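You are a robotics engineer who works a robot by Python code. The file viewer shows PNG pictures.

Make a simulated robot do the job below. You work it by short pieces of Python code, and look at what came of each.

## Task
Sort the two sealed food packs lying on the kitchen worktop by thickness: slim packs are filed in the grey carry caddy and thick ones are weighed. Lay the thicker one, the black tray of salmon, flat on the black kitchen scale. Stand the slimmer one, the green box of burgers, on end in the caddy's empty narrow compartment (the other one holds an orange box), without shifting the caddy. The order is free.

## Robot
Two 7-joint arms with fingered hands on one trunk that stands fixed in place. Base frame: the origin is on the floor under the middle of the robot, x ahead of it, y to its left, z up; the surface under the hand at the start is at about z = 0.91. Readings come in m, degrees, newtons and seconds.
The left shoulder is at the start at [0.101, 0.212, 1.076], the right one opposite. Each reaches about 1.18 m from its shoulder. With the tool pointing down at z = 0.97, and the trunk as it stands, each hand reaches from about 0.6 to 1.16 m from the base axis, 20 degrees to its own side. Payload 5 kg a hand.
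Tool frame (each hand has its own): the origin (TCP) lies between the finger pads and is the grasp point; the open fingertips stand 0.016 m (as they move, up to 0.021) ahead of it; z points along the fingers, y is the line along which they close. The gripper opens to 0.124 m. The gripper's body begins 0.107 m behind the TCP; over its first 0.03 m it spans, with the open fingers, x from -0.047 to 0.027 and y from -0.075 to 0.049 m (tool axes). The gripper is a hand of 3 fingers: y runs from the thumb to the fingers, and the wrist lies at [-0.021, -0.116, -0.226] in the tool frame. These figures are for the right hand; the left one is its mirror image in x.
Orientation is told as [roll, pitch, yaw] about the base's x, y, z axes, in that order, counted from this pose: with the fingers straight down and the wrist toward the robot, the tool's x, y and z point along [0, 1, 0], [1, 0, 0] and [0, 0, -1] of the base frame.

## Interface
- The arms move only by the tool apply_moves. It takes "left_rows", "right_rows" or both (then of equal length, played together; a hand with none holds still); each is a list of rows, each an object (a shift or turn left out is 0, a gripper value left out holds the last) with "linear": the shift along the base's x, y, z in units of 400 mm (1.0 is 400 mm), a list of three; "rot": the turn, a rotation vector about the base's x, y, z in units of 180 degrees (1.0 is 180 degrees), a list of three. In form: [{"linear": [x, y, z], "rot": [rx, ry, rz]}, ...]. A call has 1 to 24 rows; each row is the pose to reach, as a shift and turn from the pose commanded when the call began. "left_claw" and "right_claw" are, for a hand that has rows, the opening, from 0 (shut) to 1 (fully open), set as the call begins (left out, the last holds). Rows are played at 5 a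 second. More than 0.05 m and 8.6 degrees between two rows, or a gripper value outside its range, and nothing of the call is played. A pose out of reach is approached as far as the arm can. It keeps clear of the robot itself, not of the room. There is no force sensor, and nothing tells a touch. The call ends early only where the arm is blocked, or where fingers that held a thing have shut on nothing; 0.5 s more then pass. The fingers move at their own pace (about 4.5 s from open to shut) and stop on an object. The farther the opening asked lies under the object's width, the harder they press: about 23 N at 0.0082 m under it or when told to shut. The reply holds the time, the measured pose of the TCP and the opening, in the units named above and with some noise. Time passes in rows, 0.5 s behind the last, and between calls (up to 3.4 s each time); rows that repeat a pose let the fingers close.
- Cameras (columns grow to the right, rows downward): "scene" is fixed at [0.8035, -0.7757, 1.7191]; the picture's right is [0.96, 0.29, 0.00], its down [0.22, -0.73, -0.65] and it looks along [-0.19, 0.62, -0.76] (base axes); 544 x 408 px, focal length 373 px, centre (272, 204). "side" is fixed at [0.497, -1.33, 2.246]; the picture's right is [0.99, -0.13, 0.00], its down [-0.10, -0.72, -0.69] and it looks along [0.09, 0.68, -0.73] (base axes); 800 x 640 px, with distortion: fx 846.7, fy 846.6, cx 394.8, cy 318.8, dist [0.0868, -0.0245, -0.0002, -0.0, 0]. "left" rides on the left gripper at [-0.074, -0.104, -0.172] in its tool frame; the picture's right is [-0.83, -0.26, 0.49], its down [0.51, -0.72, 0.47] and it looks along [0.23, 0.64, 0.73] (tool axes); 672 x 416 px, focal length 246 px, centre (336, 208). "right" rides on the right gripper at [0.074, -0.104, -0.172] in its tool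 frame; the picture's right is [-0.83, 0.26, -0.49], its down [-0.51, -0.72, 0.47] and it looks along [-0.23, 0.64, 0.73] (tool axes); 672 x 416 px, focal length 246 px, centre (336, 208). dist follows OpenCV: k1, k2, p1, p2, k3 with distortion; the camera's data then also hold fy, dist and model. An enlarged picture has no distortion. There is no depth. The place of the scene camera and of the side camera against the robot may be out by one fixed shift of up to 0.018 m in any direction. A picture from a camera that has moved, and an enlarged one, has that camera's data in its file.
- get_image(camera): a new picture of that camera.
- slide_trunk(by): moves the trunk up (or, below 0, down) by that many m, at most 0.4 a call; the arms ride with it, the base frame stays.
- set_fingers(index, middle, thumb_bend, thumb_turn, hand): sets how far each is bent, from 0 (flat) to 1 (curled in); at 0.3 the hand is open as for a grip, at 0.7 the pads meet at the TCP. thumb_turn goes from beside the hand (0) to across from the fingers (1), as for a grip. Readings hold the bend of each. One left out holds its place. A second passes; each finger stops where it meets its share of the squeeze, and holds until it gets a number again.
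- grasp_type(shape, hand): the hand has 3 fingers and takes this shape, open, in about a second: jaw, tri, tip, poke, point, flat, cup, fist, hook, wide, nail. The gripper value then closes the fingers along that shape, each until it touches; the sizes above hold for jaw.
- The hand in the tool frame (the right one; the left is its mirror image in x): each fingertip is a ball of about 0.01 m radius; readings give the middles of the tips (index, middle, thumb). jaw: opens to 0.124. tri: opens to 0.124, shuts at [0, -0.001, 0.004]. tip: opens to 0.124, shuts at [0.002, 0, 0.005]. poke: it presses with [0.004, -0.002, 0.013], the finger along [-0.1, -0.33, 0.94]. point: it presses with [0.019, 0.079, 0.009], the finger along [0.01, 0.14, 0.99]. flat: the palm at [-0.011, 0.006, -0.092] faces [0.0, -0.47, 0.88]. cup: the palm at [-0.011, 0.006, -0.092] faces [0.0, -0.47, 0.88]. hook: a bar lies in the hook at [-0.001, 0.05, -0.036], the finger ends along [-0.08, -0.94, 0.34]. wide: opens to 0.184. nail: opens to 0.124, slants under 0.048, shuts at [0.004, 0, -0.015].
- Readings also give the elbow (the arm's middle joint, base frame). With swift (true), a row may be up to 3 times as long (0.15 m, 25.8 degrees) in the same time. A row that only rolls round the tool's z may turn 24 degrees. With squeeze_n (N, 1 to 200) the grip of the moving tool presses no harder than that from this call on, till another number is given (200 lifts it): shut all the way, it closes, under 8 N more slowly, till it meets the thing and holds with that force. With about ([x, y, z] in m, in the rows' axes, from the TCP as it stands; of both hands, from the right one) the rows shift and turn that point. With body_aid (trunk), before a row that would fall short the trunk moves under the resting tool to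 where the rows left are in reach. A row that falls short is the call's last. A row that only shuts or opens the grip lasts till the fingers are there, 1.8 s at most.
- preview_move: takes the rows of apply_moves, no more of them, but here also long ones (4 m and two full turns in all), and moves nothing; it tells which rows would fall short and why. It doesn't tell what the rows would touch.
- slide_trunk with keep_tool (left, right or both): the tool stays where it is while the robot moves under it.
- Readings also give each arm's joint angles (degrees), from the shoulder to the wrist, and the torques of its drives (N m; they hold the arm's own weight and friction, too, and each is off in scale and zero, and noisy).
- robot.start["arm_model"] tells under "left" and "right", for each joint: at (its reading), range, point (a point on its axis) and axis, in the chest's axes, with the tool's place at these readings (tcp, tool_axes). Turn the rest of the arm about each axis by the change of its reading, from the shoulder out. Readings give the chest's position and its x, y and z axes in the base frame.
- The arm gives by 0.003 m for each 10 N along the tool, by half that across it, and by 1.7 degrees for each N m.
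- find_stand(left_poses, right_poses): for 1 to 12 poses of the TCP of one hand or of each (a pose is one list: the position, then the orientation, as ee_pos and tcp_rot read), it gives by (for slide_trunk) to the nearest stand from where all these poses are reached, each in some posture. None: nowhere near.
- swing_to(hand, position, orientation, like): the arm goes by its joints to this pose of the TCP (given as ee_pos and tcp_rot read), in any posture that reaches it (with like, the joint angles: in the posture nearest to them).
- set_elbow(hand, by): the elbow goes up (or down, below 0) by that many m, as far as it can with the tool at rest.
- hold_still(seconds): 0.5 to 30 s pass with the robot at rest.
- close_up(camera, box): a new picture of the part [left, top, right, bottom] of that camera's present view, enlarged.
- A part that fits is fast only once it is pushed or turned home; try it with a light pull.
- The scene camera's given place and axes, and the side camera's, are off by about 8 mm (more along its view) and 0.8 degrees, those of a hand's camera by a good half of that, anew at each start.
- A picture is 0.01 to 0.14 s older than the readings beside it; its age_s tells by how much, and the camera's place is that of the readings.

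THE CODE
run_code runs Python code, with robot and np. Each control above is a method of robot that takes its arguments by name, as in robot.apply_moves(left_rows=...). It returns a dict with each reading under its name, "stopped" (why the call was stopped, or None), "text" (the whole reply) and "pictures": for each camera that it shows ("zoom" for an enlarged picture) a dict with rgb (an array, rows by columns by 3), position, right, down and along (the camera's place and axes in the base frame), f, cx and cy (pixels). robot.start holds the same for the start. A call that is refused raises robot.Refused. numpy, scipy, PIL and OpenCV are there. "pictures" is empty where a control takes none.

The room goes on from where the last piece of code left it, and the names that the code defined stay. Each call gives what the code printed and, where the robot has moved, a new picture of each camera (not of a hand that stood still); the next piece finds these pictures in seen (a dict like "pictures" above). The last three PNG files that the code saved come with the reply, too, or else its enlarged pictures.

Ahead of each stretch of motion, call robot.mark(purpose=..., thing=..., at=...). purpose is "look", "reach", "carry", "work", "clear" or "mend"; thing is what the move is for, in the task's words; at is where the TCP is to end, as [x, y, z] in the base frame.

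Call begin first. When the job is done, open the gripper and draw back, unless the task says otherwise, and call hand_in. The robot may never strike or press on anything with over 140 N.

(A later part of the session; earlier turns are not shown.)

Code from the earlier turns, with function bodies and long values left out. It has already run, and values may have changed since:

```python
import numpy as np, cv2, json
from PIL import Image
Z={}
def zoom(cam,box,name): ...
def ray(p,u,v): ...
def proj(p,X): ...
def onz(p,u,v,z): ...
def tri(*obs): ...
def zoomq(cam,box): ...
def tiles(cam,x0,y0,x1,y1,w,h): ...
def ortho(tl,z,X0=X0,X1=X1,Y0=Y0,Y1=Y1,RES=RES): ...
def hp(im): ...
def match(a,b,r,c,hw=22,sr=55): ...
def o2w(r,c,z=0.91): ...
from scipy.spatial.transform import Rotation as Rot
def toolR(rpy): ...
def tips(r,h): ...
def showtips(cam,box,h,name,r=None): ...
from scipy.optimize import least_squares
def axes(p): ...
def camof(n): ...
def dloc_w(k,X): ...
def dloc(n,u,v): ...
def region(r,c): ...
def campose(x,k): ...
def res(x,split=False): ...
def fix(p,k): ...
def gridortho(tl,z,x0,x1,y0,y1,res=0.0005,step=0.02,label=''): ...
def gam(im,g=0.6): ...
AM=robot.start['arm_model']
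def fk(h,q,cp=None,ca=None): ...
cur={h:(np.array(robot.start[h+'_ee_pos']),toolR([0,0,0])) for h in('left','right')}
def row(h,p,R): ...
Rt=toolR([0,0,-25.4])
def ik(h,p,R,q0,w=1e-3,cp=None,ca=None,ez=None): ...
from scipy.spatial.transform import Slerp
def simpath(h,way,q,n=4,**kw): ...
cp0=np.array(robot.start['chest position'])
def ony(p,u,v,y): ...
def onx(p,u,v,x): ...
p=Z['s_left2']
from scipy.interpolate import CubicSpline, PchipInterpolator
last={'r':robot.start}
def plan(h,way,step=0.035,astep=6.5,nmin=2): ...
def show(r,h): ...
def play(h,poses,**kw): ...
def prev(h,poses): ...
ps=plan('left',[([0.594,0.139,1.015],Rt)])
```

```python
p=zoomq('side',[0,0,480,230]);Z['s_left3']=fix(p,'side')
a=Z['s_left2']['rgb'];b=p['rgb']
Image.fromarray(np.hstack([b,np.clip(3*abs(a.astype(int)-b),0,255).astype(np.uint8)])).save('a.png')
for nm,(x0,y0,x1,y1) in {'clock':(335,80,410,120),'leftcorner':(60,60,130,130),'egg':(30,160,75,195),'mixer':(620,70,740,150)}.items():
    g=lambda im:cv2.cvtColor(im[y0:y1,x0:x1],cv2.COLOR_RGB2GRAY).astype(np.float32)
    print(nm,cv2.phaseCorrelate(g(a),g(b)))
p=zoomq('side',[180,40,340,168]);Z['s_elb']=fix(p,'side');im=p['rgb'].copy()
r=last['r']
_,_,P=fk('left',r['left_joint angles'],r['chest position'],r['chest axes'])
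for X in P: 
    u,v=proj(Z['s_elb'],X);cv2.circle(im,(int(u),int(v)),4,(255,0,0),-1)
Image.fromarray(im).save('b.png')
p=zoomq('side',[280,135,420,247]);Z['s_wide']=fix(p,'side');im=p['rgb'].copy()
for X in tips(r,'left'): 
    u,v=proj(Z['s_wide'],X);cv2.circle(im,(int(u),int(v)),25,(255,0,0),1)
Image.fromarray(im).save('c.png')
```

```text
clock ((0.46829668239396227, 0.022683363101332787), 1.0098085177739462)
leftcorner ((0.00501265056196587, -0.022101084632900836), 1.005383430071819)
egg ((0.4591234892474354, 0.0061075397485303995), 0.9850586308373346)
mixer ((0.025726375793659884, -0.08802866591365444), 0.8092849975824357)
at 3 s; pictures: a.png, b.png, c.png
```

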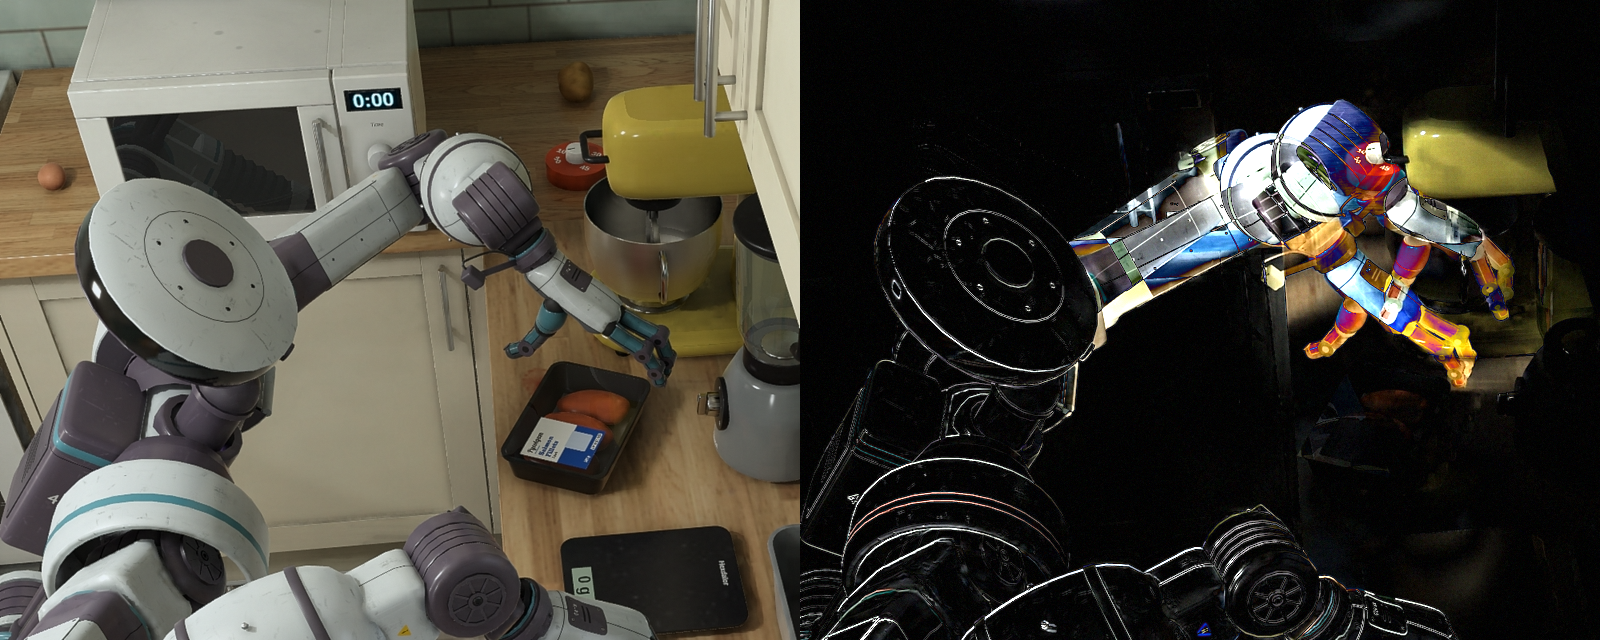

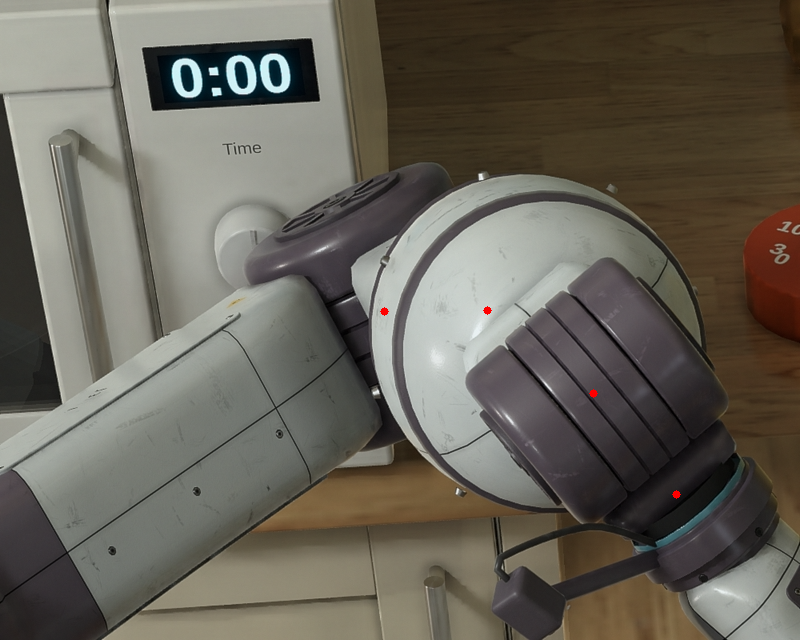

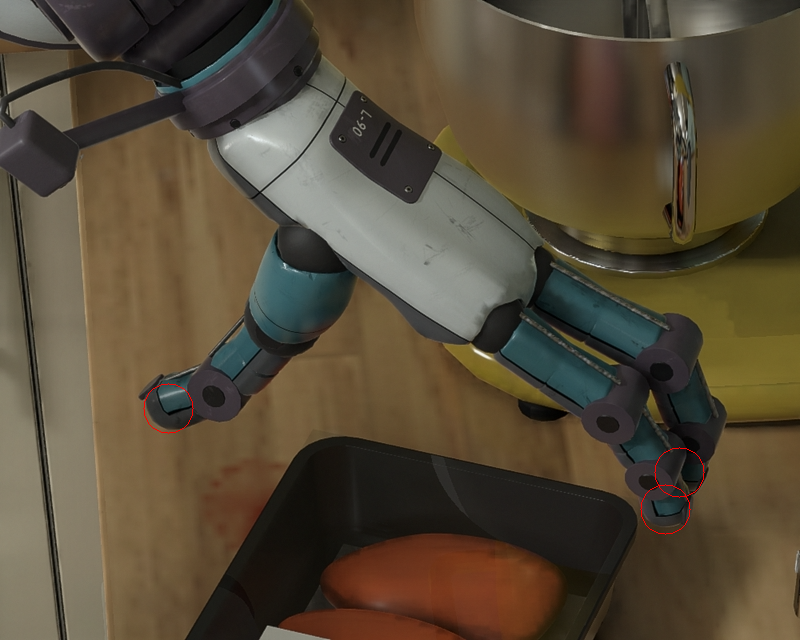

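```python
def intool(p,u,v,r,h,xt):
    o,d=ray(p,u,v);R=toolR(r[h+'_tcp_rot']);o=R.T@(o-np.array(r[h+'_ee_pos']));d=R.T@d
    return o+d*(xt-o[0])/d[0]
rw=last['r']
for nm,u,v,x in[('thIP',187,447,-0.012),('thMCP',212,360,-0.014),('thbase',265,232,0),('iMCP',468,268,-0.012),('iPIP',511,392,-0.022),('iDIP',537,452,-0.021),('itip',549,472,-0.009),('thtip',167,484,0)]:
    print('jaw',nm,intool(Z['s_left'],u,v,robot.start,'left',x))
for nm,u,v,x in[('thIP',165,427,-0.012),('thMCP',208,328,-0.014),('mPIP',677,366,-0.033),('mDIP',680,444,-0.029)]:
    print('jawR',nm,intool(Z['s_right'],u,v,robot.start,'right',x))
for nm,u,v,x in[('thIP',213,396,-0.012),('thbase',305,252,0),('iMCP',497,328,-0.012),('iPIP',609,423,-0.022),('iDIP',646,481,-0.021),('itip',665,508,-0.009),('thtip',168,406,0)]:
    print('wide',nm,intool(Z['s_wide'],u,v,rw,'left',x))
p=zoomq('scene',[255,50,355,125]);Z['c_wide']=fix(p,'scene');Image.fromarray(cv2.resize(p['rgb'],None,fx=2,fy=2,interpolation=cv2.INTER_CUBIC)).save('a.png')
def planeview(p,r,h,xt=-0.01,res=0.0004):
    ys=np.arange(-0.15,0.15,res);zs=np.arange(-0.18,0.04,res)
    Zg,Yg=np.meshgrid(zs,ys,indexing='ij');G=np.stack([np.full_like(Yg,xt),Yg,Zg],-1)@toolR(r[h+'_tcp_rot']).T+np.array(r[h+'_ee_pos'])
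    uv=proj(p,G).astype(np.float32);im=gam(cv2.remap(p['rgb'],uv[...,0]-.5,uv[...,1]-.5,cv2.INTER_CUBIC),0.7)
    for y in np.arange(-0.14,0.15,0.02):
        for z in np.arange(-0.16,0.04,0.02): cv2.circle(im,(int((y+.15)/res),int((z+.18)/res)),3 if abs(y)<1e-6 and abs(z)<1e-6 else 1,(255,255,0),-1)
    return im
Image.fromarray(np.vstack([np.hstack([planeview(Z['s_left'],robot.start,'left'),planeview(Z['s_right'],robot.start,'right',-0.02)]),np.hstack([planeview(Z['s_wide'],rw,'left'),planeview(Z['c_wide'],rw,'left')])])).save('b.png')
p=zoomq('left',[240,180,600,416]);Z['l_tray2']=fix(p,'left');Image.fromarray(gam(p['rgb'])).save('c.png')
```

```text
jaw thIP [-0.012  -0.0647 -0.0222]
jaw thMCP [-0.014  -0.0549 -0.0616]
jaw thbase [ 0.     -0.0337 -0.1055]
jaw iMCP [-0.012   0.0383 -0.0928]
jaw iPIP [-0.022   0.0538 -0.0445]
jaw iDIP [-0.021   0.0644 -0.0158]
jaw itip [-0.009   0.0713  0.0029]
jaw thtip [ 0.     -0.0716  0.0031]
jawR thIP [-0.012  -0.0623 -0.026 ]
jawR thMCP [-0.014  -0.0485 -0.0702]
jawR mPIP [-0.033   0.0772 -0.0584]
jawR mDIP [-0.029   0.0795 -0.018 ]
wide thIP [-0.012  -0.0788 -0.0378]
wide thbase [ 0.     -0.0421 -0.1051]
wide iMCP [-0.012   0.0362 -0.0944]
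wide iPIP [-0.022   0.0822 -0.0668]
wide iDIP [-0.021   0.0964 -0.041 ]
wide itip [-0.009   0.1008 -0.0189]
wide thtip [ 0.     -0.1025 -0.0184]
at 3 s; pictures: a.png, b.png, c.png
```

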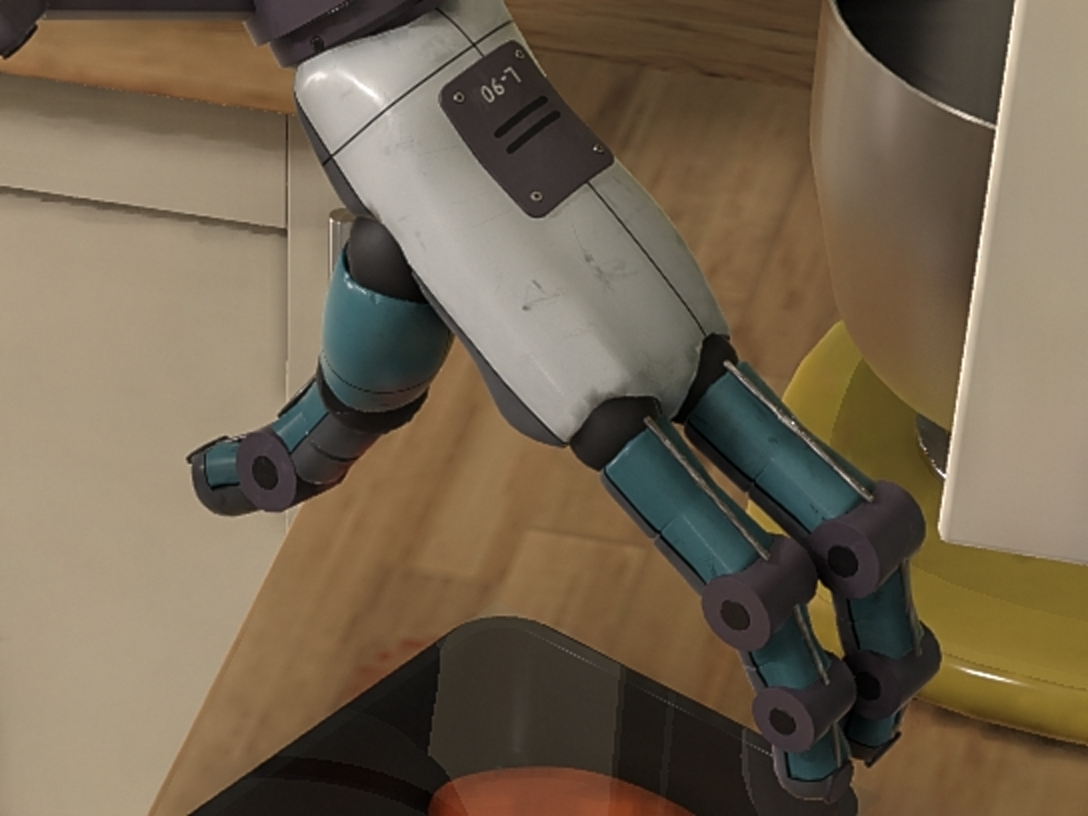

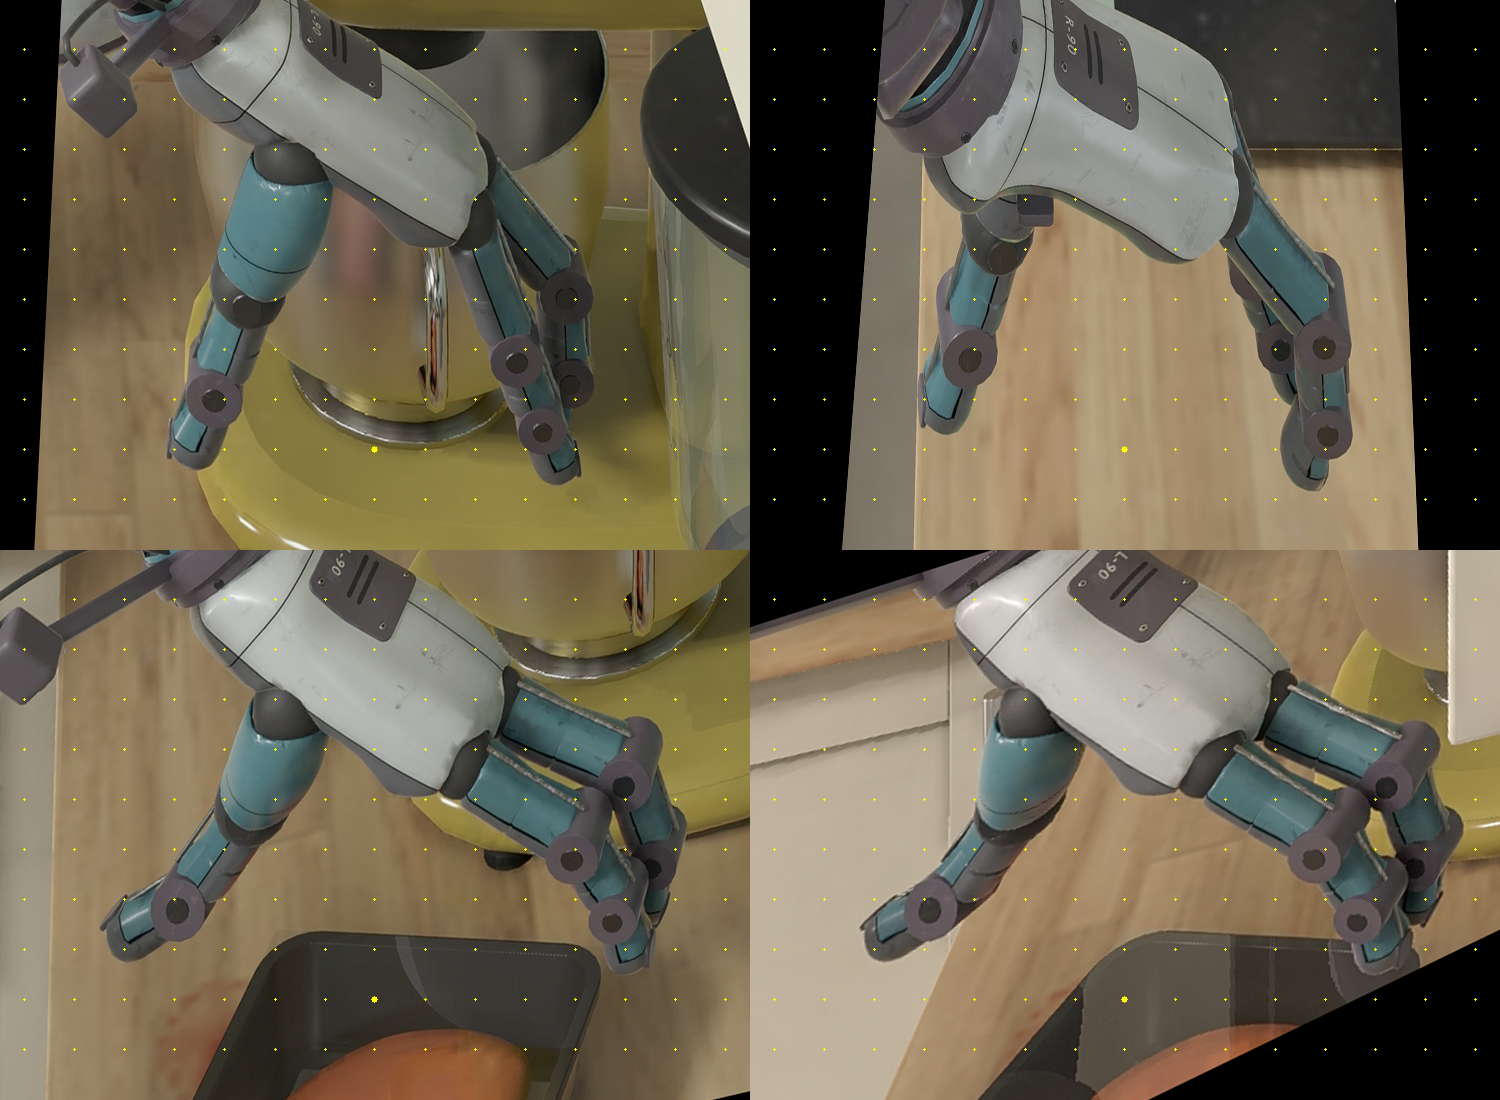

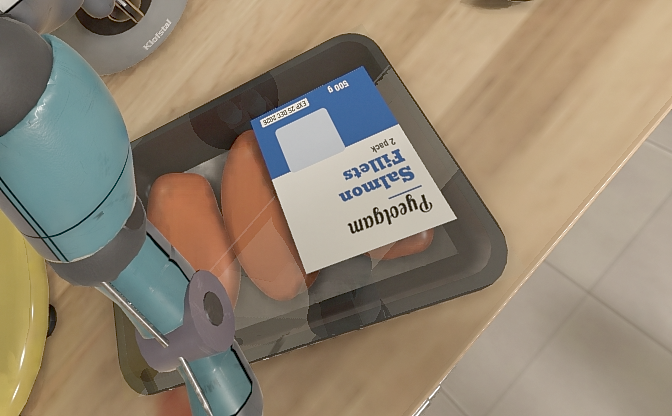

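```python
def fk2(h,q,cp=None,ca=None):
    m=AM[h];cp=np.array(robot.start['chest position'] if cp is None else cp);ca=np.array(robot.start['chest axes'] if ca is None else ca).T
    R=np.eye(3);t=np.zeros(3);P=[];A=[]
    for i in range(7):
        p=np.array(m['point'][i]);a=np.array(m['axis'][i]);a/=np.linalg.norm(a)
        P.append(cp+ca@(R@p+t));A.append(ca@R@a)
        Ri=Rot.from_rotvec(a*np.radians(q[i]-m['at'][i])).as_matrix()
        t=R@(p-Ri@p)+t;R=R@Ri
    return np.array(P),np.array(A)
def swivel(h,q,**kw):
    P,A=fk2(h,q,**kw);u=P[5]-P[1];u/=np.linalg.norm(u);dn=np.array([0,0,-1.]);dn=dn-u*(dn@u);dn/=np.linalg.norm(dn);o=np.cross(u,dn)*(1 if h=='left' else -1)
    e=P[3]-P[1];return np.degrees(np.arctan2(e@o,e@dn))
print(swivel('left',robot.start['left_joint angles']),swivel('left',rw['left_joint angles']),swivel('right',robot.start['right_joint angles']))
p=Z['s_left2']
print('mw bottom right',onz(Z['s_elb'],392,463,0.92),'edge',onz(Z['s_elb'],440,497,0.909))
ym=onz(Z['s_elb'],392,463,0.92)[1]
print('mw top',ony(p,407,66,ym),ony(p,70,83,ym),'knob',ony(p,381,160,ym-0.02))
OB={'top':([0.478,-2,0],[1.2,1.3,0.909]),'ltop':([-1,0.63,0],[1.2,1.3,0.909]),'mw':([-0.08,0.66,0.9],[0.41,1.1,1.21]),'mwk':([0.24,0.63,0.95],[0.36,0.7,1.15]),
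'mixb':([0.627,0.30,0.9],[1.0,0.53,1.11]),'mixh':([0.62,0.33,1.1],[1.0,0.48,1.28]),'cab':([0.769,-0.395,1.447],[1.2,1.3,2.2]),'sill':([0.9,-2,1.32],[1.2,-0.57,1.36]),'blend':([0.785,0.03,0.9],[0.95,0.2,1.31]),'caddy':([0.79,-0.52,0.9],[1.055,-0.16,1.022])}
def armpts(h,q,**kw):
    P,A=fk2(h,q,**kw);S=[]
    for t in np.linspace(0.3,1,6): S.append((P[1]+(P[3]-P[1])*t,0.055,'upper'))
    a=A[3];b=np.cross(a,[0.3,0.2,1]);b/=np.linalg.norm(b);c=np.cross(a,b)
    for s in(-0.07,0,0.07):
        for t in np.linspace(0,2*np.pi,16,endpoint=False): S.append((P[3]+a*s+0.06*(b*np.cos(t)+c*np.sin(t)),0,'elbow'))
    for t in np.linspace(0.1,0.65,5): S.append((P[4]+(P[5]-P[4])*t,0.078,'fore'))
    S.append((P[5],0.065,'wrist'))
    return S
def clear(h,q,**kw):
    S=armpts(h,q,**kw);X=np.array([s[0] for s in S]);rr=np.array([s[1] for s in S]);out=[]
    for k,(lo,hi) in OB.items():
        d=np.maximum(lo-X,X-hi);d=np.linalg.norm(np.maximum(d,0),axis=1)+np.minimum(d.max(1),0)-rr;i=d.argmin();out.append((round(float(d[i]),3),k,S[i][2]))
    return sorted(out)[:2]
print('now',clear('left',rw['left_joint angles']))
def iks(h,p,R,sw,q0,**kw):
    def f(q):
        a,B,P=fk(h,q,**kw)
        return np.concatenate([(a-p)*100,Rot.from_matrix(B@R.T).as_rotvec()*30,[(swivel(h,q,**kw)-sw)*0.3]])
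    s=least_squares(f,np.array(q0,float));return s.x
def scan(h,p,R,q0,sws,**kw):
    rg=np.array(AM[h]['range'])
    for sw in sws:
        q=iks(h,np.array(p),R,sw,q0,**kw);P,_=fk2(h,q,**kw)
        print('  sw',sw,np.round(q).astype(int),'LIM' if ((q<rg[:,0])|(q>rg[:,1])).any() else '   ',np.round(P[3],3),clear(h,q,**kw))
ql=rw['left_joint angles']
print('blocked target');scan('left',[0.594,0.139,1.015],Rt,ql,[73])
Rg=toolR([0,7,-25.4]);Rs_=toolR([0,7,0])
for dz in (0,0.15):
    print('dz',dz,'grasp');scan('left',[0.581,0.145,0.937],Rg,ql,range(20,150,15),cp=cp0+[0,0,dz])
    print('scale');scan('left',[0.656,-0.142,0.955],Rs_,ql,range(20,150,15),cp=cp0+[0,0,dz])
```

```text
62.204034506186865 71.40409865385297 96.43586765200155
mw bottom right [0.3948 0.6672 0.92  ] edge [0.4193 0.6484 0.909 ]
mw top [0.3955 0.6672 1.2045] [-0.087   0.6672  1.2061] knob [0.3394 0.6472 1.0637]
now [(-0.009, 'mwk', 'elbow'), (-0.001, 'mw', 'elbow')]
blocked target
  sw 73 [120  57 -57 134  79 -88  48]     [0.384 0.598 1.063] [(-0.032, 'mwk', 'elbow'), (-0.016, 'mw', 'elbow')]
dz 0 grasp
  sw 20 [  79   17  -10  135   47 -135   22] LIM [0.439 0.343 0.761] [(-0.066, 'top', 'fore'), (0.058, 'mixb', 'fore')]
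  sw 35 [  83   30  -19  135   59 -124   33] LIM [0.429 0.438 0.809] [(-0.036, 'top', 'fore'), (0.054, 'mixb', 'fore')]
  sw 50 [  90   42  -30  135   67 -111   40]     [0.414 0.517 0.879] [(-0.007, 'top', 'elbow'), (0.022, 'ltop', 'elbow')]
  sw 65 [102  53 -45 135  73 -98  45]     [0.394 0.575 0.967] [(-0.013, 'mwk', 'elbow'), (0.001, 'mw', 'elbow')]
  sw 80 [122  60 -69 135  77 -84  49]     [0.371 0.608 1.066] [(-0.03, 'mwk', 'upper'), (-0.019, 'mw', 'elbow')]
  sw 95 [ 149   61 -100  135   81  -70   51]     [0.346 0.613 1.169] [(-0.029, 'mwk', 'upper'), (-0.018, 'mw', 'elbow')]
  sw 110 [ 173   56 -127  135   85  -56   53] LIM [0.32  0.59  1.271] [(0.005, 'mw', 'elbow'), (0.045, 'mwk', 'elbow')]
  sw 125 [ 187   46 -145  135   89  -41   54] LIM [0.297 0.541 1.363] [(0.081, 'mixh', 'fore'), (0.1, 'mixb', 'wrist')]
  sw 140 [ 196   34 -158  135   95  -27   53] LIM [0.277 0.47  1.439] [(0.091, 'mixh', 'fore'), (0.1, 'mixb', 'wrist')]
scale
  sw 20 [  88  -12  -34  110    4 -135   39] LIM [0.483 0.089 0.812] [(-0.088, 'top', 'elbow'), (0.171, 'blend', 'fore')]
  sw 35 [  96   -3  -43  110   24 -132   56] LIM [0.524 0.161 0.854] [(-0.101, 'top', 'upper'), (0.097, 'mixb', 'elbow')]
  sw 50 [ 105    5  -52  110   40 -125   70] LIM [0.553 0.225 0.916] [(-0.083, 'top', 'elbow'), (0.018, 'mixb', 'elbow')]
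  sw 65 [ 115   11  -63  110   53 -116   80] LIM [0.57  0.275 0.993] [(-0.007, 'mixb', 'elbow'), (-0.006, 'top', 'elbow')]
  sw 80 [ 126   16  -75  110   64 -105   87]     [0.571 0.308 1.079] [(-0.005, 'mixh', 'elbow'), (-0.003, 'mixb', 'elbow')]
  sw 95 [138  18 -87 110  72 -93  92]     [0.558 0.322 1.171] [(-0.007, 'mixh', 'elbow'), (0.004, 'mixb', 'elbow')]
  sw 110 [ 151   17 -100  110   80  -81   95]     [0.532 0.316 1.259] [(0.008, 'mixh', 'elbow'), (0.099, 'mixb', 'elbow')]
  sw 125 [ 162   14 -113  110   88  -68   96]     [0.493 0.29  1.34 ] [(0.057, 'mixh', 'elbow'), (0.153, 'blend', 'fore')]
  sw 140 [ 173    8 -124  110   96  -55   96] LIM [0.446 0.247 1.407] [(0.152, 'mixh', 'elbow'), (0.169, 'blend', 'fore')]
dz 0.15 grasp
  sw 20 [  58   17  -10  136   32 -119    9] LIM [0.303 0.347 0.812] [(0.004, 'top', 'fore'), (0.092, 'mixb', 'fore')]
  sw 35 [  62   30  -19  136   42 -111   21]     [0.311 0.442 0.861] [(0.018, 'top', 'fore'), (0.083, 'mixb', 'fore')]
  sw 50 [  69   43  -30  136   49 -100   32]     [0.321 0.521 0.933] [(0.019, 'mwk', 'elbow'), (0.043, 'ltop', 'elbow')]
  sw 65 [ 81  53 -45 136  55 -89  40]     [0.334 0.578 1.023] [(-0.031, 'mwk', 'elbow'), (-0.001, 'mw', 'elbow')]
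  sw 80 [102  60 -70 136  58 -77  48]     [0.347 0.61  1.124] [(-0.035, 'mwk', 'upper'), (-0.021, 'mw', 'elbow')]
  sw 95 [ 129   62 -101  136   60  -65   56]     [0.36  0.615 1.231] [(-0.02, 'mw', 'elbow'), (0.016, 'mwk', 'elbow')]
  sw 110 [ 153   56 -128  136   60  -52   65]     [0.372 0.591 1.335] [(0.06, 'mixh', 'fore'), (0.066, 'mw', 'elbow')]
  sw 125 [ 167   46 -146  136   57  -40   75]     [0.383 0.541 1.429] [(0.061, 'mixh', 'fore'), (0.1, 'mixb', 'wrist')]
  sw 140 [ 176   34 -158  136   49  -28   90] LIM [0.391 0.469 1.508] [(0.064, 'mixh', 'fore'), (0.1, 'mixb', 'wrist')]
scale
  sw 20 [  75   -6  -41  112    1 -122   41] LIM [0.415 0.14  0.869] [(-0.024, 'top', 'elbow'), (0.184, 'mixb', 'elbow')]
  sw 35 [  83    3  -49  112   16 -120   56] LIM [0.465 0.206 0.913] [(-0.041, 'top', 'upper'), (0.095, 'mixb', 'elbow')]
  sw 50 [  93   10  -60  112   30 -115   70]     [0.508 0.261 0.976] [(-0.025, 'top', 'elbow'), (0.038, 'mixb', 'elbow')]
  sw 65 [ 104   15  -71  112   42 -107   81]     [0.541 0.3   1.055] [(0.007, 'mixh', 'elbow'), (0.008, 'mixb', 'elbow')]
  sw 80 [116  17 -83 112  52 -98  90]     [0.562 0.32  1.145] [(-0.005, 'mixh', 'elbow'), (0.017, 'mixb', 'elbow')]
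  sw 95 [129  17 -96 112  60 -87  97]     [0.568 0.32  1.239] [(-0.004, 'mixh', 'elbow'), (0.057, 'mixb', 'elbow')]
  sw 110 [ 141   15 -109  112   67  -76  103]     [0.561 0.3   1.331] [(0.001, 'mixh', 'elbow'), (0.122, 'blend', 'fore')]
  sw 125 [ 152   10 -120  112   73  -64  108]     [0.539 0.262 1.414] [(0.1, 'mixh', 'elbow'), (0.136, 'blend', 'fore')]
  sw 140 [ 162    3 -130  112   78  -51  111]     [0.506 0.208 1.483] [(0.151, 'cab', 'fore'), (0.152, 'blend', 'fore')]
at 3 s; pictures: none, as the robot has not moved
```

```python
for dz in (0.22,0.28):
    print('dz',dz,'now');scan('left',cur['left'][0],cur['left'][1],ql,range(25,70,10),cp=cp0+[0,0,dz])
    print('grasp');scan('left',[0.581,0.145,0.937],Rg,ql,range(25,70,10),cp=cp0+[0,0,dz])
    print('scale');scan('left',[0.656,-0.142,0.955],Rs_,ql,range(25,70,10),cp=cp0+[0,0,dz])
    print('scale up');scan('left',[0.656,-0.142,0.99],Rs_,ql,range(25,70,10),cp=cp0+[0,0,dz])
qr=rw['right_joint angles']
for dz in (0,0.15,0.25):
    print('RIGHT dz',dz,'grasp');scan('right',[0.581,0.145,0.937],Rg,ql,range(65,150,15),cp=cp0+[0,0,dz])
    print('scale');scan('right',[0.656,-0.142,0.955],Rs_,ql,range(65,150,15),cp=cp0+[0,0,dz])
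```

```text
sw 35 [  78    5  -52  111   13 -113   57]     [0.435 0.226 0.951] [(0.002, 'top', 'elbow'), (0.114, 'mixb', 'elbow')]
  sw 45 [  85   10  -59  111   22 -111   65]     [0.468 0.26  0.99 ] [(-0.002, 'top', 'elbow'), (0.074, 'mixb', 'elbow')]
  sw 55 [  92   13  -67  111   30 -107   74]     [0.498 0.288 1.037] [(0.037, 'top', 'elbow'), (0.045, 'mixb', 'elbow')]
  sw 65 [ 100   16  -75  111   37 -102   81]     [0.524 0.308 1.09 ] [(0.016, 'mixh', 'elbow'), (0.029, 'mixb', 'elbow')]
scale up
  sw 25 [  75   -1  -45  112    5 -118   47] LIM [0.415 0.174 0.935] [(0.002, 'top', 'elbow'), (0.155, 'mixb', 'elbow')]
  sw 35 [  81    4  -51  112   15 -117   57] LIM [0.45  0.216 0.966] [(0.008, 'top', 'upper'), (0.104, 'mixb', 'elbow')]
  sw 45 [  87    9  -58  112   24 -114   65]     [0.481 0.253 1.006] [(0.006, 'top', 'elbow'), (0.064, 'mixb', 'elbow')]
  sw 55 [  94   13  -65  112   32 -110   74]     [0.509 0.282 1.054] [(0.034, 'mixb', 'elbow'), (0.038, 'mixh', 'elbow')]
  sw 65 [ 102   15  -73  112   39 -105   81]     [0.533 0.304 1.107] [(0.011, 'mixh', 'elbow'), (0.038, 'mixb', 'elbow')]
dz 0.28 now
  sw 25 [  53   21  -14  135   28 -105   12]     [0.264 0.377 0.936] [(0.095, 'top', 'fore'), (0.109, 'mixh', 'fore')]
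  sw 35 [  56   30  -20  135   32 -100   21]     [0.275 0.439 0.971] [(0.099, 'mwk', 'elbow'), (0.1, 'mixh', 'fore')]
  sw 45 [ 61  38 -27 135  36 -94  28]     [0.288 0.493 1.016] [(0.045, 'mwk', 'elbow'), (0.075, 'mw', 'elbow')]
  sw 55 [ 67  46 -36 135  40 -89  36]     [0.302 0.538 1.069] [(0.003, 'mwk', 'elbow'), (0.033, 'mw', 'elbow')]
  sw 65 [ 76  52 -47 135  42 -82  43]     [0.318 0.574 1.129] [(0.001, 'mwk', 'upper'), (0.004, 'mw', 'elbow')]
grasp
  sw 25 [  45   22  -14  131   27 -100    5]     [0.198 0.378 0.917] [(0.088, 'top', 'fore'), (0.1, 'mixb', 'wrist')]
  sw 35 [ 47  30 -20 131  31 -95  14]     [0.213 0.439 0.949] [(0.096, 'top', 'fore'), (0.1, 'mixb', 'wrist')]
  sw 45 [ 52  38 -27 131  35 -90  21]     [0.232 0.492 0.99 ] [(0.047, 'mwk', 'elbow'), (0.076, 'mw', 'elbow')]
  sw 55 [ 58  45 -36 131  38 -85  29]     [0.255 0.537 1.039] [(0.004, 'mwk', 'elbow'), (0.034, 'mw', 'elbow')]
  sw 65 [ 67  52 -48 131  41 -79  36]     [0.28  0.571 1.095] [(-0.023, 'mwk', 'elbow'), (0.006, 'mw', 'elbow')]
scale
  sw 25 [  68    2  -48  109    3 -108   48]     [0.372 0.201 0.96 ] [(0.042, 'top', 'elbow'), (0.182, 'mixb', 'elbow')]
  sw 35 [  74    7  -54  109   11 -107   57]     [0.41  0.239 0.989] [(0.046, 'top', 'elbow'), (0.134, 'mixb', 'elbow')]
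  sw 45 [  81   11  -62  109   18 -105   66]     [0.446 0.271 1.027] [(0.042, 'top', 'elbow'), (0.093, 'mixb', 'elbow')]
  sw 55 [  88   14  -70  109   26 -102   74]     [0.479 0.296 1.072] [(0.056, 'mixh', 'elbow'), (0.061, 'mixb', 'elbow')]
  sw 65 [ 96  17 -78 109  32 -98  81]     [0.509 0.313 1.123] [(0.027, 'mixh', 'elbow'), (0.058, 'mixb', 'elbow')]
scale up
  sw 25 [  70    1  -47  110    4 -112   48]     [0.388 0.192 0.971] [(0.043, 'top', 'elbow'), (0.172, 'mixb', 'elbow')]
  sw 35 [  76    6  -53  110   12 -111   57]     [0.424 0.232 1.001] [(0.049, 'top', 'elbow'), (0.122, 'mixb', 'elbow')]
  sw 45 [  83   10  -60  110   20 -108   66]     [0.459 0.265 1.04 ] [(0.044, 'top', 'elbow'), (0.082, 'mixb', 'elbow')]
  sw 55 [  90   14  -68  110   28 -105   74]     [0.49  0.292 1.086] [(0.049, 'mixh', 'elbow'), (0.051, 'mixb', 'elbow')]
  sw 65 [  98   16  -76  110   35 -101   81]     [0.518 0.31  1.139] [(0.021, 'mixh', 'elbow'), (0.055, 'mixb', 'elbow')]
RIGHT dz 0 grasp
  sw 65 [ 113    5  -65  116   56 -134  114] LIM [ 0.571 -0.226  0.977] [(-0.021, 'top', 'elbow'), (0.137, 'mixb', 'wrist')]
  sw 80 [ 125   10  -75  116   68 -122  121] LIM [ 0.579 -0.258  1.068] [(0.076, 'top', 'elbow'), (0.137, 'mixb', 'wrist')]
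  sw 95 [ 137   11  -86  116   77 -109  126]     [ 0.569 -0.273  1.162] [(0.137, 'mixb', 'wrist'), (0.145, 'mixh', 'wrist')]
  sw 110 [149  11 -98 116  85 -96 128]     [ 0.543 -0.27   1.255] [(0.137, 'mixb', 'wrist'), (0.145, 'mixh', 'wrist')]
  sw 125 [ 161    8 -108  116   93  -83  128]     [ 0.501 -0.248  1.339] [(0.137, 'mixb', 'wrist'), (0.145, 'mixh', 'wrist')]
  sw 140 [ 173    3 -118  116  100  -70  126] LIM [ 0.447 -0.21   1.409] [(0.137, 'mixb', 'wrist'), (0.145, 'mixh', 'wrist')]
scale
  sw 65 [ 108   45  -51  126   63 -108   65]     [ 0.446 -0.533  0.982] [(-0.006, 'top', 'elbow'), (0.192, 'caddy', 'fore')]
  sw 80 [125  52 -71 126  70 -95  70]     [ 0.426 -0.566  1.077] [(0.095, 'top', 'elbow'), (0.208, 'caddy', 'fore')]
  sw 95 [146  53 -96 126  76 -82  74]     [ 0.402 -0.573  1.176] [(0.201, 'top', 'fore'), (0.215, 'caddy', 'wrist')]
  sw 110 [ 165   49 -119  126   81  -69   77]     [ 0.375 -0.554  1.273] [(0.215, 'caddy', 'wrist'), (0.219, 'top', 'wrist')]
  sw 125 [ 180   41 -137  126   86  -55   79] LIM [ 0.348 -0.509  1.361] [(0.215, 'caddy', 'wrist'), (0.219, 'top', 'wrist')]
  sw 140 [ 189   31 -150  126   92  -41   79] LIM [ 0.323 -0.443  1.434] [(0.215, 'caddy', 'wrist'), (0.219, 'top', 'wrist')]
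RIGHT dz 0.15 grasp
  sw 65 [ 103    9  -76  117   44 -124  113] LIM [ 0.542 -0.256  1.041] [(0.043, 'top', 'elbow'), (0.137, 'mixb', 'wrist')]
  sw 80 [ 115   11  -86  117   56 -114  123]     [ 0.568 -0.271  1.133] [(0.137, 'mixb', 'wrist'), (0.144, 'top', 'elbow')]
  sw 95 [ 128   11  -97  117   65 -103  130]     [ 0.578 -0.268  1.23 ] [(0.137, 'mixb', 'wrist'), (0.145, 'mixh', 'wrist')]
  sw 110 [ 140    8 -108  117   73  -91  135]     [ 0.57  -0.247  1.324] [(0.137, 'mixb', 'wrist'), (0.145, 'mixh', 'wrist')]
  sw 125 [ 151    3 -118  117   80  -78  138]     [ 0.544 -0.209  1.409] [(0.137, 'mixb', 'wrist'), (0.145, 'mixh', 'wrist')]
  sw 140 [ 162   -3 -127  117   86  -65  140]     [ 0.504 -0.157  1.481] [(0.137, 'mixb', 'wrist'), (0.145, 'mixh', 'wrist')]
scale
  sw 65 [ 91  47 -53 128  48 -99  63]     [ 0.397 -0.542  1.04 ] [(0.063, 'top', 'elbow'), (0.209, 'caddy', 'fore')]
  sw 80 [109  53 -74 128  54 -88  72]     [ 0.407 -0.572  1.138] [(0.153, 'top', 'elbow'), (0.215, 'caddy', 'wrist')]
  sw 95 [131  53 -99 128  59 -77  79]     [ 0.415 -0.576  1.241] [(0.215, 'caddy', 'wrist'), (0.217, 'top', 'fore')]
  sw 110 [ 150   49 -122  128   62  -65   87]     [ 0.419 -0.553  1.342] [(0.215, 'caddy', 'wrist'), (0.219, 'top', 'wrist')]
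  sw 125 [ 164   40 -139  128   64  -52   94]     [ 0.421 -0.505  1.433] [(0.211, 'cab', 'fore'), (0.215, 'caddy', 'wrist')]
  sw 140 [ 173   30 -152  128   63  -40  103] LIM [ 0.418 -0.435  1.509] [(0.196, 'cab', 'fore'), (0.215, 'caddy', 'wrist')]
RIGHT dz 0.25 grasp
  sw 65 [  97   11  -82  114   35 -117  113] LIM [ 0.517 -0.272  1.094] [(0.094, 'top', 'elbow'), (0.137, 'mixb', 'wrist')]
  sw 80 [ 109   12  -93  114   47 -108  124]     [ 0.555 -0.275  1.181] [(0.137, 'mixb', 'wrist'), (0.145, 'mixh', 'wrist')]
  sw 95 [ 121   10 -105  114   56  -98  132]     [ 0.576 -0.261  1.273] [(0.137, 'mixb', 'wrist'), (0.145, 'mixh', 'wrist')]
  sw 110 [ 133    6 -115  114   64  -87  138]     [ 0.579 -0.229  1.362] [(0.135, 'cab', 'elbow'), (0.137, 'mixb', 'wrist')]
  sw 125 [ 143    0 -124  114   71  -75  143]     [ 0.565 -0.181  1.444] [(0.136, 'cab', 'elbow'), (0.137, 'mixb', 'wrist')]
  sw 140 [ 153   -8 -133  114   77  -62  147]     [ 0.534 -0.122  1.511] [(0.137, 'mixb', 'wrist'), (0.145, 'mixh', 'wrist')]
scale
  sw 65 [ 81  47 -55 125  38 -92  61]     [ 0.361 -0.541  1.091] [(0.129, 'top', 'elbow'), (0.215, 'caddy', 'wrist')]
  sw 80 [ 99  52 -76 125  43 -83  72]     [ 0.39  -0.569  1.185] [(0.194, 'top', 'fore'), (0.215, 'caddy', 'wrist')]
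  sw 95 [ 120   52 -101  125   47  -73   82]     [ 0.418 -0.57   1.283] [(0.215, 'caddy', 'wrist'), (0.219, 'top', 'wrist')]
  sw 110 [ 139   48 -123  125   49  -63   92]     [ 0.443 -0.546  1.378] [(0.215, 'caddy', 'wrist'), (0.216, 'cab', 'fore')]
  sw 125 [ 152   39 -140  125   50  -52  102]     [ 0.462 -0.496  1.465] [(0.181, 'cab', 'fore'), (0.215, 'caddy', 'wrist')]
  sw 140 [ 160   28 -152  125   47  -42  115] LIM [ 0.476 -0.426  1.538] [(0.161, 'cab', 'fore'), (0.215, 'caddy', 'wrist')]
at 3 s; pictures: none, as the robot has not moved
```

```python
OB.update({'ltop':([-1,0.645,0],[1.2,1.3,0.909]),'mw':([-0.087,0.665,0.9],[0.398,1.1,1.206]),'mwk':([0.317,0.64,1.04],[0.362,0.7,1.087]),'mwh':([0.24,0.63,0.95],[0.265,0.7,1.15])})
pl,Rl=cur['left']
sws=list(range(35,76,5))
print('    ',sws)
for dz in (0,0.04,0.08,0.12,0.16,0.2,0.24,0.28):
    o=[]
    for sw in sws:
        q=iks('left',pl,Rl,sw,ql,cp=cp0+[0,0,dz]);c=clear('left',q,cp=cp0+[0,0,dz])[0];P,_=fk2('left',q,cp=cp0+[0,0,dz])
        o.append('%4d%-4s z%.2f'%(c[0]*1000,c[1],P[3][2]))
    print('%.2f'%dz,' | '.join(o))
r=robot.preview_move(left_rows=[row('left',[0.581,0.145,0.937],Rg)]);print({k:v for k,v in r.items() if k!='pictures'})
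r=robot.find_stand(left_poses=[[0.581,0.145,0.937,0,7,-25.4]]);print({k:v for k,v in r.items() if k!='pictures'})
```

```text
[35, 40, 45, 50, 55, 60, 65, 70, 75]
0.00  -70top  z0.88 |  -62top  z0.90 |  -52top  z0.92 |  -32top  z0.95 |   -9top  z0.97 |   11top  z1.00 |   14mwk  z1.03 |    0mwk  z1.06 |    0mw   z1.09
0.04  -53top  z0.89 |  -48top  z0.91 |  -31top  z0.93 |  -21top  z0.95 |   -3top  z0.98 |   21mwk  z1.01 |    8mwk  z1.04 |    4mw   z1.07 |   -4mw   z1.10
0.08  -24top  z0.89 |  -20top  z0.91 |  -16top  z0.94 |   -5top  z0.96 |   12top  z0.99 |   11mwk  z1.02 |    2mwk  z1.05 |    1mw   z1.08 |   -6mw   z1.11
0.12    9top  z0.90 |   10top  z0.92 |   13top  z0.95 |   16top  z0.97 |   27mwk  z1.00 |    5mwk  z1.03 |    9mw   z1.06 |   -2mw   z1.09 |   -8mw   z1.13
0.16   44top  z0.91 |   44top  z0.93 |   44top  z0.96 |   47top  z0.98 |   15mwk  z1.01 |    0mwk  z1.04 |    8mw   z1.08 |   -3mw   z1.11 |   -9mw   z1.14
0.20   72top  z0.93 |   79top  z0.95 |   70mwh  z0.97 |   41mwk  z1.00 |   12mwk  z1.03 |    3mwk  z1.06 |    7mw   z1.09 |   -3mw   z1.12 |    1mwk  z1.16
0.24   89top  z0.95 |   79mwh  z0.97 |   56mwh  z0.99 |   33mwk  z1.02 |   12mwk  z1.05 |   19mwk  z1.08 |    7mw   z1.11 |   -3mw   z1.14 |    6mwk  z1.18
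0.28  100mixh z0.97 |   73mwh  z0.99 |   49mwh  z1.02 |   29mwh  z1.04 |   15mwk  z1.07 |   12mwh  z1.10 |    9mw   z1.13 |   -1mw   z1.16 |   10mw   z1.19
{'stopped': None, 'text': 'every row is in reach\nleft fingertips at the last pose, as now bent (base frame): [[0.67, 0.095, 0.945], [0.68, 0.118, 0.944], [0.491, 0.189, 0.97]]', 'every row is in reach': '', 'left fingertips at the last pose, as now bent (base frame)': [[0.67, 0.095, 0.945], [0.68, 0.118, 0.944], [0.491, 0.189, 0.97]]}
{'stopped': None, 'text': 'by: 0.0', 'by': 0.0}
at 3 s; pictures: scene, side
```

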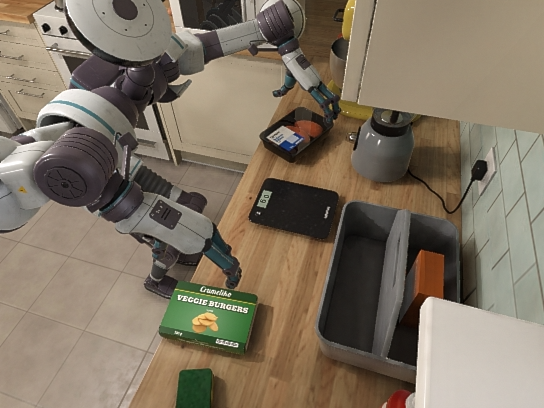

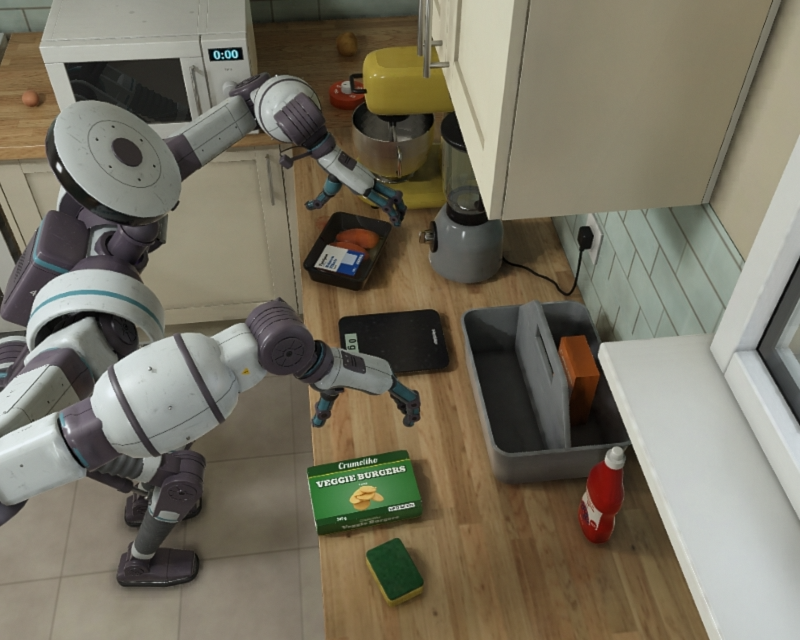

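```python
def status(r,h):
    kw=dict(cp=r['chest position'],ca=r['chest axes']);q=r[h+'_joint angles']
    print('   swivel',round(swivel(h,q,**kw),1),'clear',clear(h,q,**kw))
def sync(r,h): cur[h]=(np.array(r[h+'_ee_pos']),toolR(r[h+'_tcp_rot']))
robot.mark(purpose='mend',thing='black tray of salmon (elbow clear of the microwave)',at=[0.608,0.133,1.13])
r=robot.set_elbow(hand='left',by=-0.045);last['r']=r;show(r,'left');status(r,'left')
if r['stopped'] is None and r['left_elbow'][1]<0.57:
    r=robot.slide_trunk(by=0.10,keep_tool='right');last['r']=r;show(r,'left');status(r,'left');show(r,'right');status(r,'right')
print(r['text'][-500:])
```

```text
t 4.1 stopped None
   ee_pos [0.6071, 0.1345, 1.033]
   tcp_rot [0.4, 0.0, -21.8]
   opening 0.1838
   shape wide
   bend [0.15, 0.16, 0.0, 1.0]
   fingertips [[-0.0091, 0.1012, -0.0185], [0.0161, 0.1019, -0.018], [0.0, -0.1025, -0.0186]]
   joint angles [113.0, 50.3, -45.8, 131.4, 74.6, -99.1, 49.0]
   joint torques [35.05, -0.09, 11.34, -5.75, -0.75, 1.39, -0.15]
   elbow [0.4214, 0.5625, 1.026]
   chest [0.0845, -0.0009, 1.0896] [0.8029, -0.0002, -0.5961]
   swivel 64.4 clear [(0.014, 'mwk', 'elbow'), (0.018, 'mw', 'elbow')]
t 6.4 stopped None
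   ee_pos [0.6074, 0.1352, 1.1334]
   tcp_rot [0.5, 0.1, -21.8]
   opening 0.1838
   shape wide
   bend [0.15, 0.16, 0.0, 1.0]
   fingertips [[-0.0091, 0.1012, -0.0185], [0.0161, 0.1019, -0.018], [0.0, -0.1025, -0.0186]]
   joint angles [102.1, 44.0, -37.1, 128.8, 70.7, -106.3, 45.0]
   joint torques [37.17, 1.25, 10.77, -4.51, -0.64, 1.44, -0.07]
   elbow [0.4306, 0.5292, 1.0735]
   chest [0.0675, -0.0001, 1.1805] [0.8494, 0.0, -0.5278]
   swivel 55.8 clear [(0.041, 'mwk', 'elbow'), (0.05, 'mixh', 'fore')]
t 6.4 stopped None
   ee_pos [0.5689, -0.4966, 1.145]
   tcp_rot [0.0, -0.1, 0.0]
   opening 0.1238
   shape jaw
   bend [0.3, 0.3, 0.3, 0.97]
   fingertips [[0.0091, 0.0712, 0.0038], [-0.0167, 0.0718, 0.0049], [0.0, -0.0721, 0.0018]]
   joint angles [60.4, 111.9, -15.3, 120.7, 98.2, -58.8, 27.0]
   joint torques [12.17, 30.25, 15.38, -5.85, -0.04, 1.14, -0.17]
   elbow [0.0326, -0.6581, 1.339]
   chest [0.0675, -0.0001, 1.1805] [0.8494, 0.0, -0.5278]
   swivel 98.7 clear [(0.283, 'cab', 'wrist'), (0.386, 'sill', 'wrist')]
ening: 0.1238
right_shape: jaw
right_bend: [0.3, 0.3, 0.3, 0.97]
right_fingertips: [[0.0091, 0.0712, 0.0038], [-0.0167, 0.0718, 0.0049], [0.0, -0.0721, 0.0018]]
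right_joint angles: [60.4, 111.9, -15.3, 120.7, 98.2, -58.8, 27.0]
right_joint torques: [12.17, 30.25, 15.38, -5.85, -0.04, 1.14, -0.17]
right_elbow: [0.0326, -0.6581, 1.339]
trunk travel left (down, up): [-0.365, 0.199]
chest position: [0.0675, -0.0001, 1.1805]
chest axes: [[0.8494, 0.0, -0.5278], [0.0, 1.0, 0.0], [0.5278, 0.0, 0.8494]]
at 6 s; pictures: scene, left, side
```

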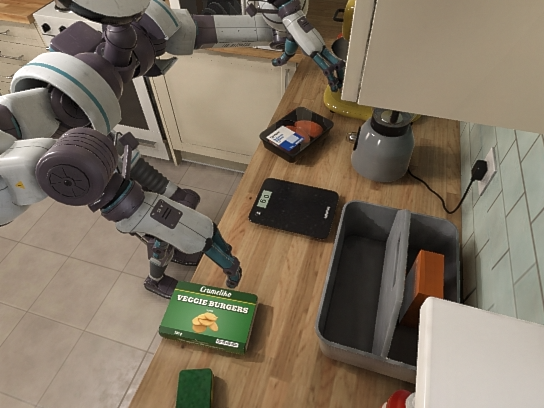

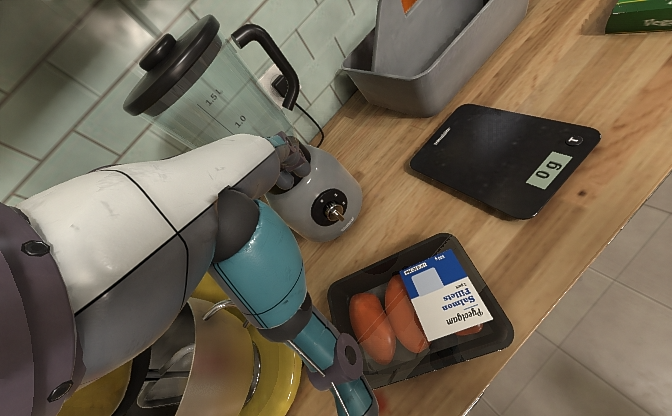

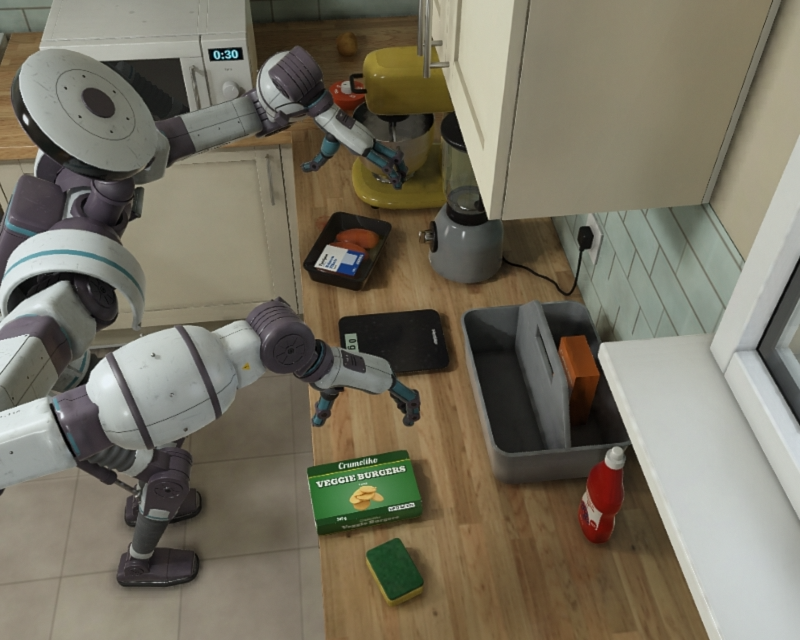

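```python
p=zoomq('side',[170,30,303,136]);Z['s_mw']=fix(p,'side');Image.fromarray(p['rgb']).save('a.png')
p=zoomq('side',[0,0,480,230]);Z['s_left4']=fix(p,'side')
ims=[cv2.resize(Z[n]['rgb'][70:250,300:440],None,fx=4,fy=4,interpolation=cv2.INTER_CUBIC) for n in('s_left2','s_left3','s_left4')]
Image.fromarray(np.hstack(ims)).save('b.png')
print(proj(Z['scene0'],[0.339,0.647,1.064]))
```

```text
[267.79    17.0335]
at 6 s; pictures: a.png, b.png
```

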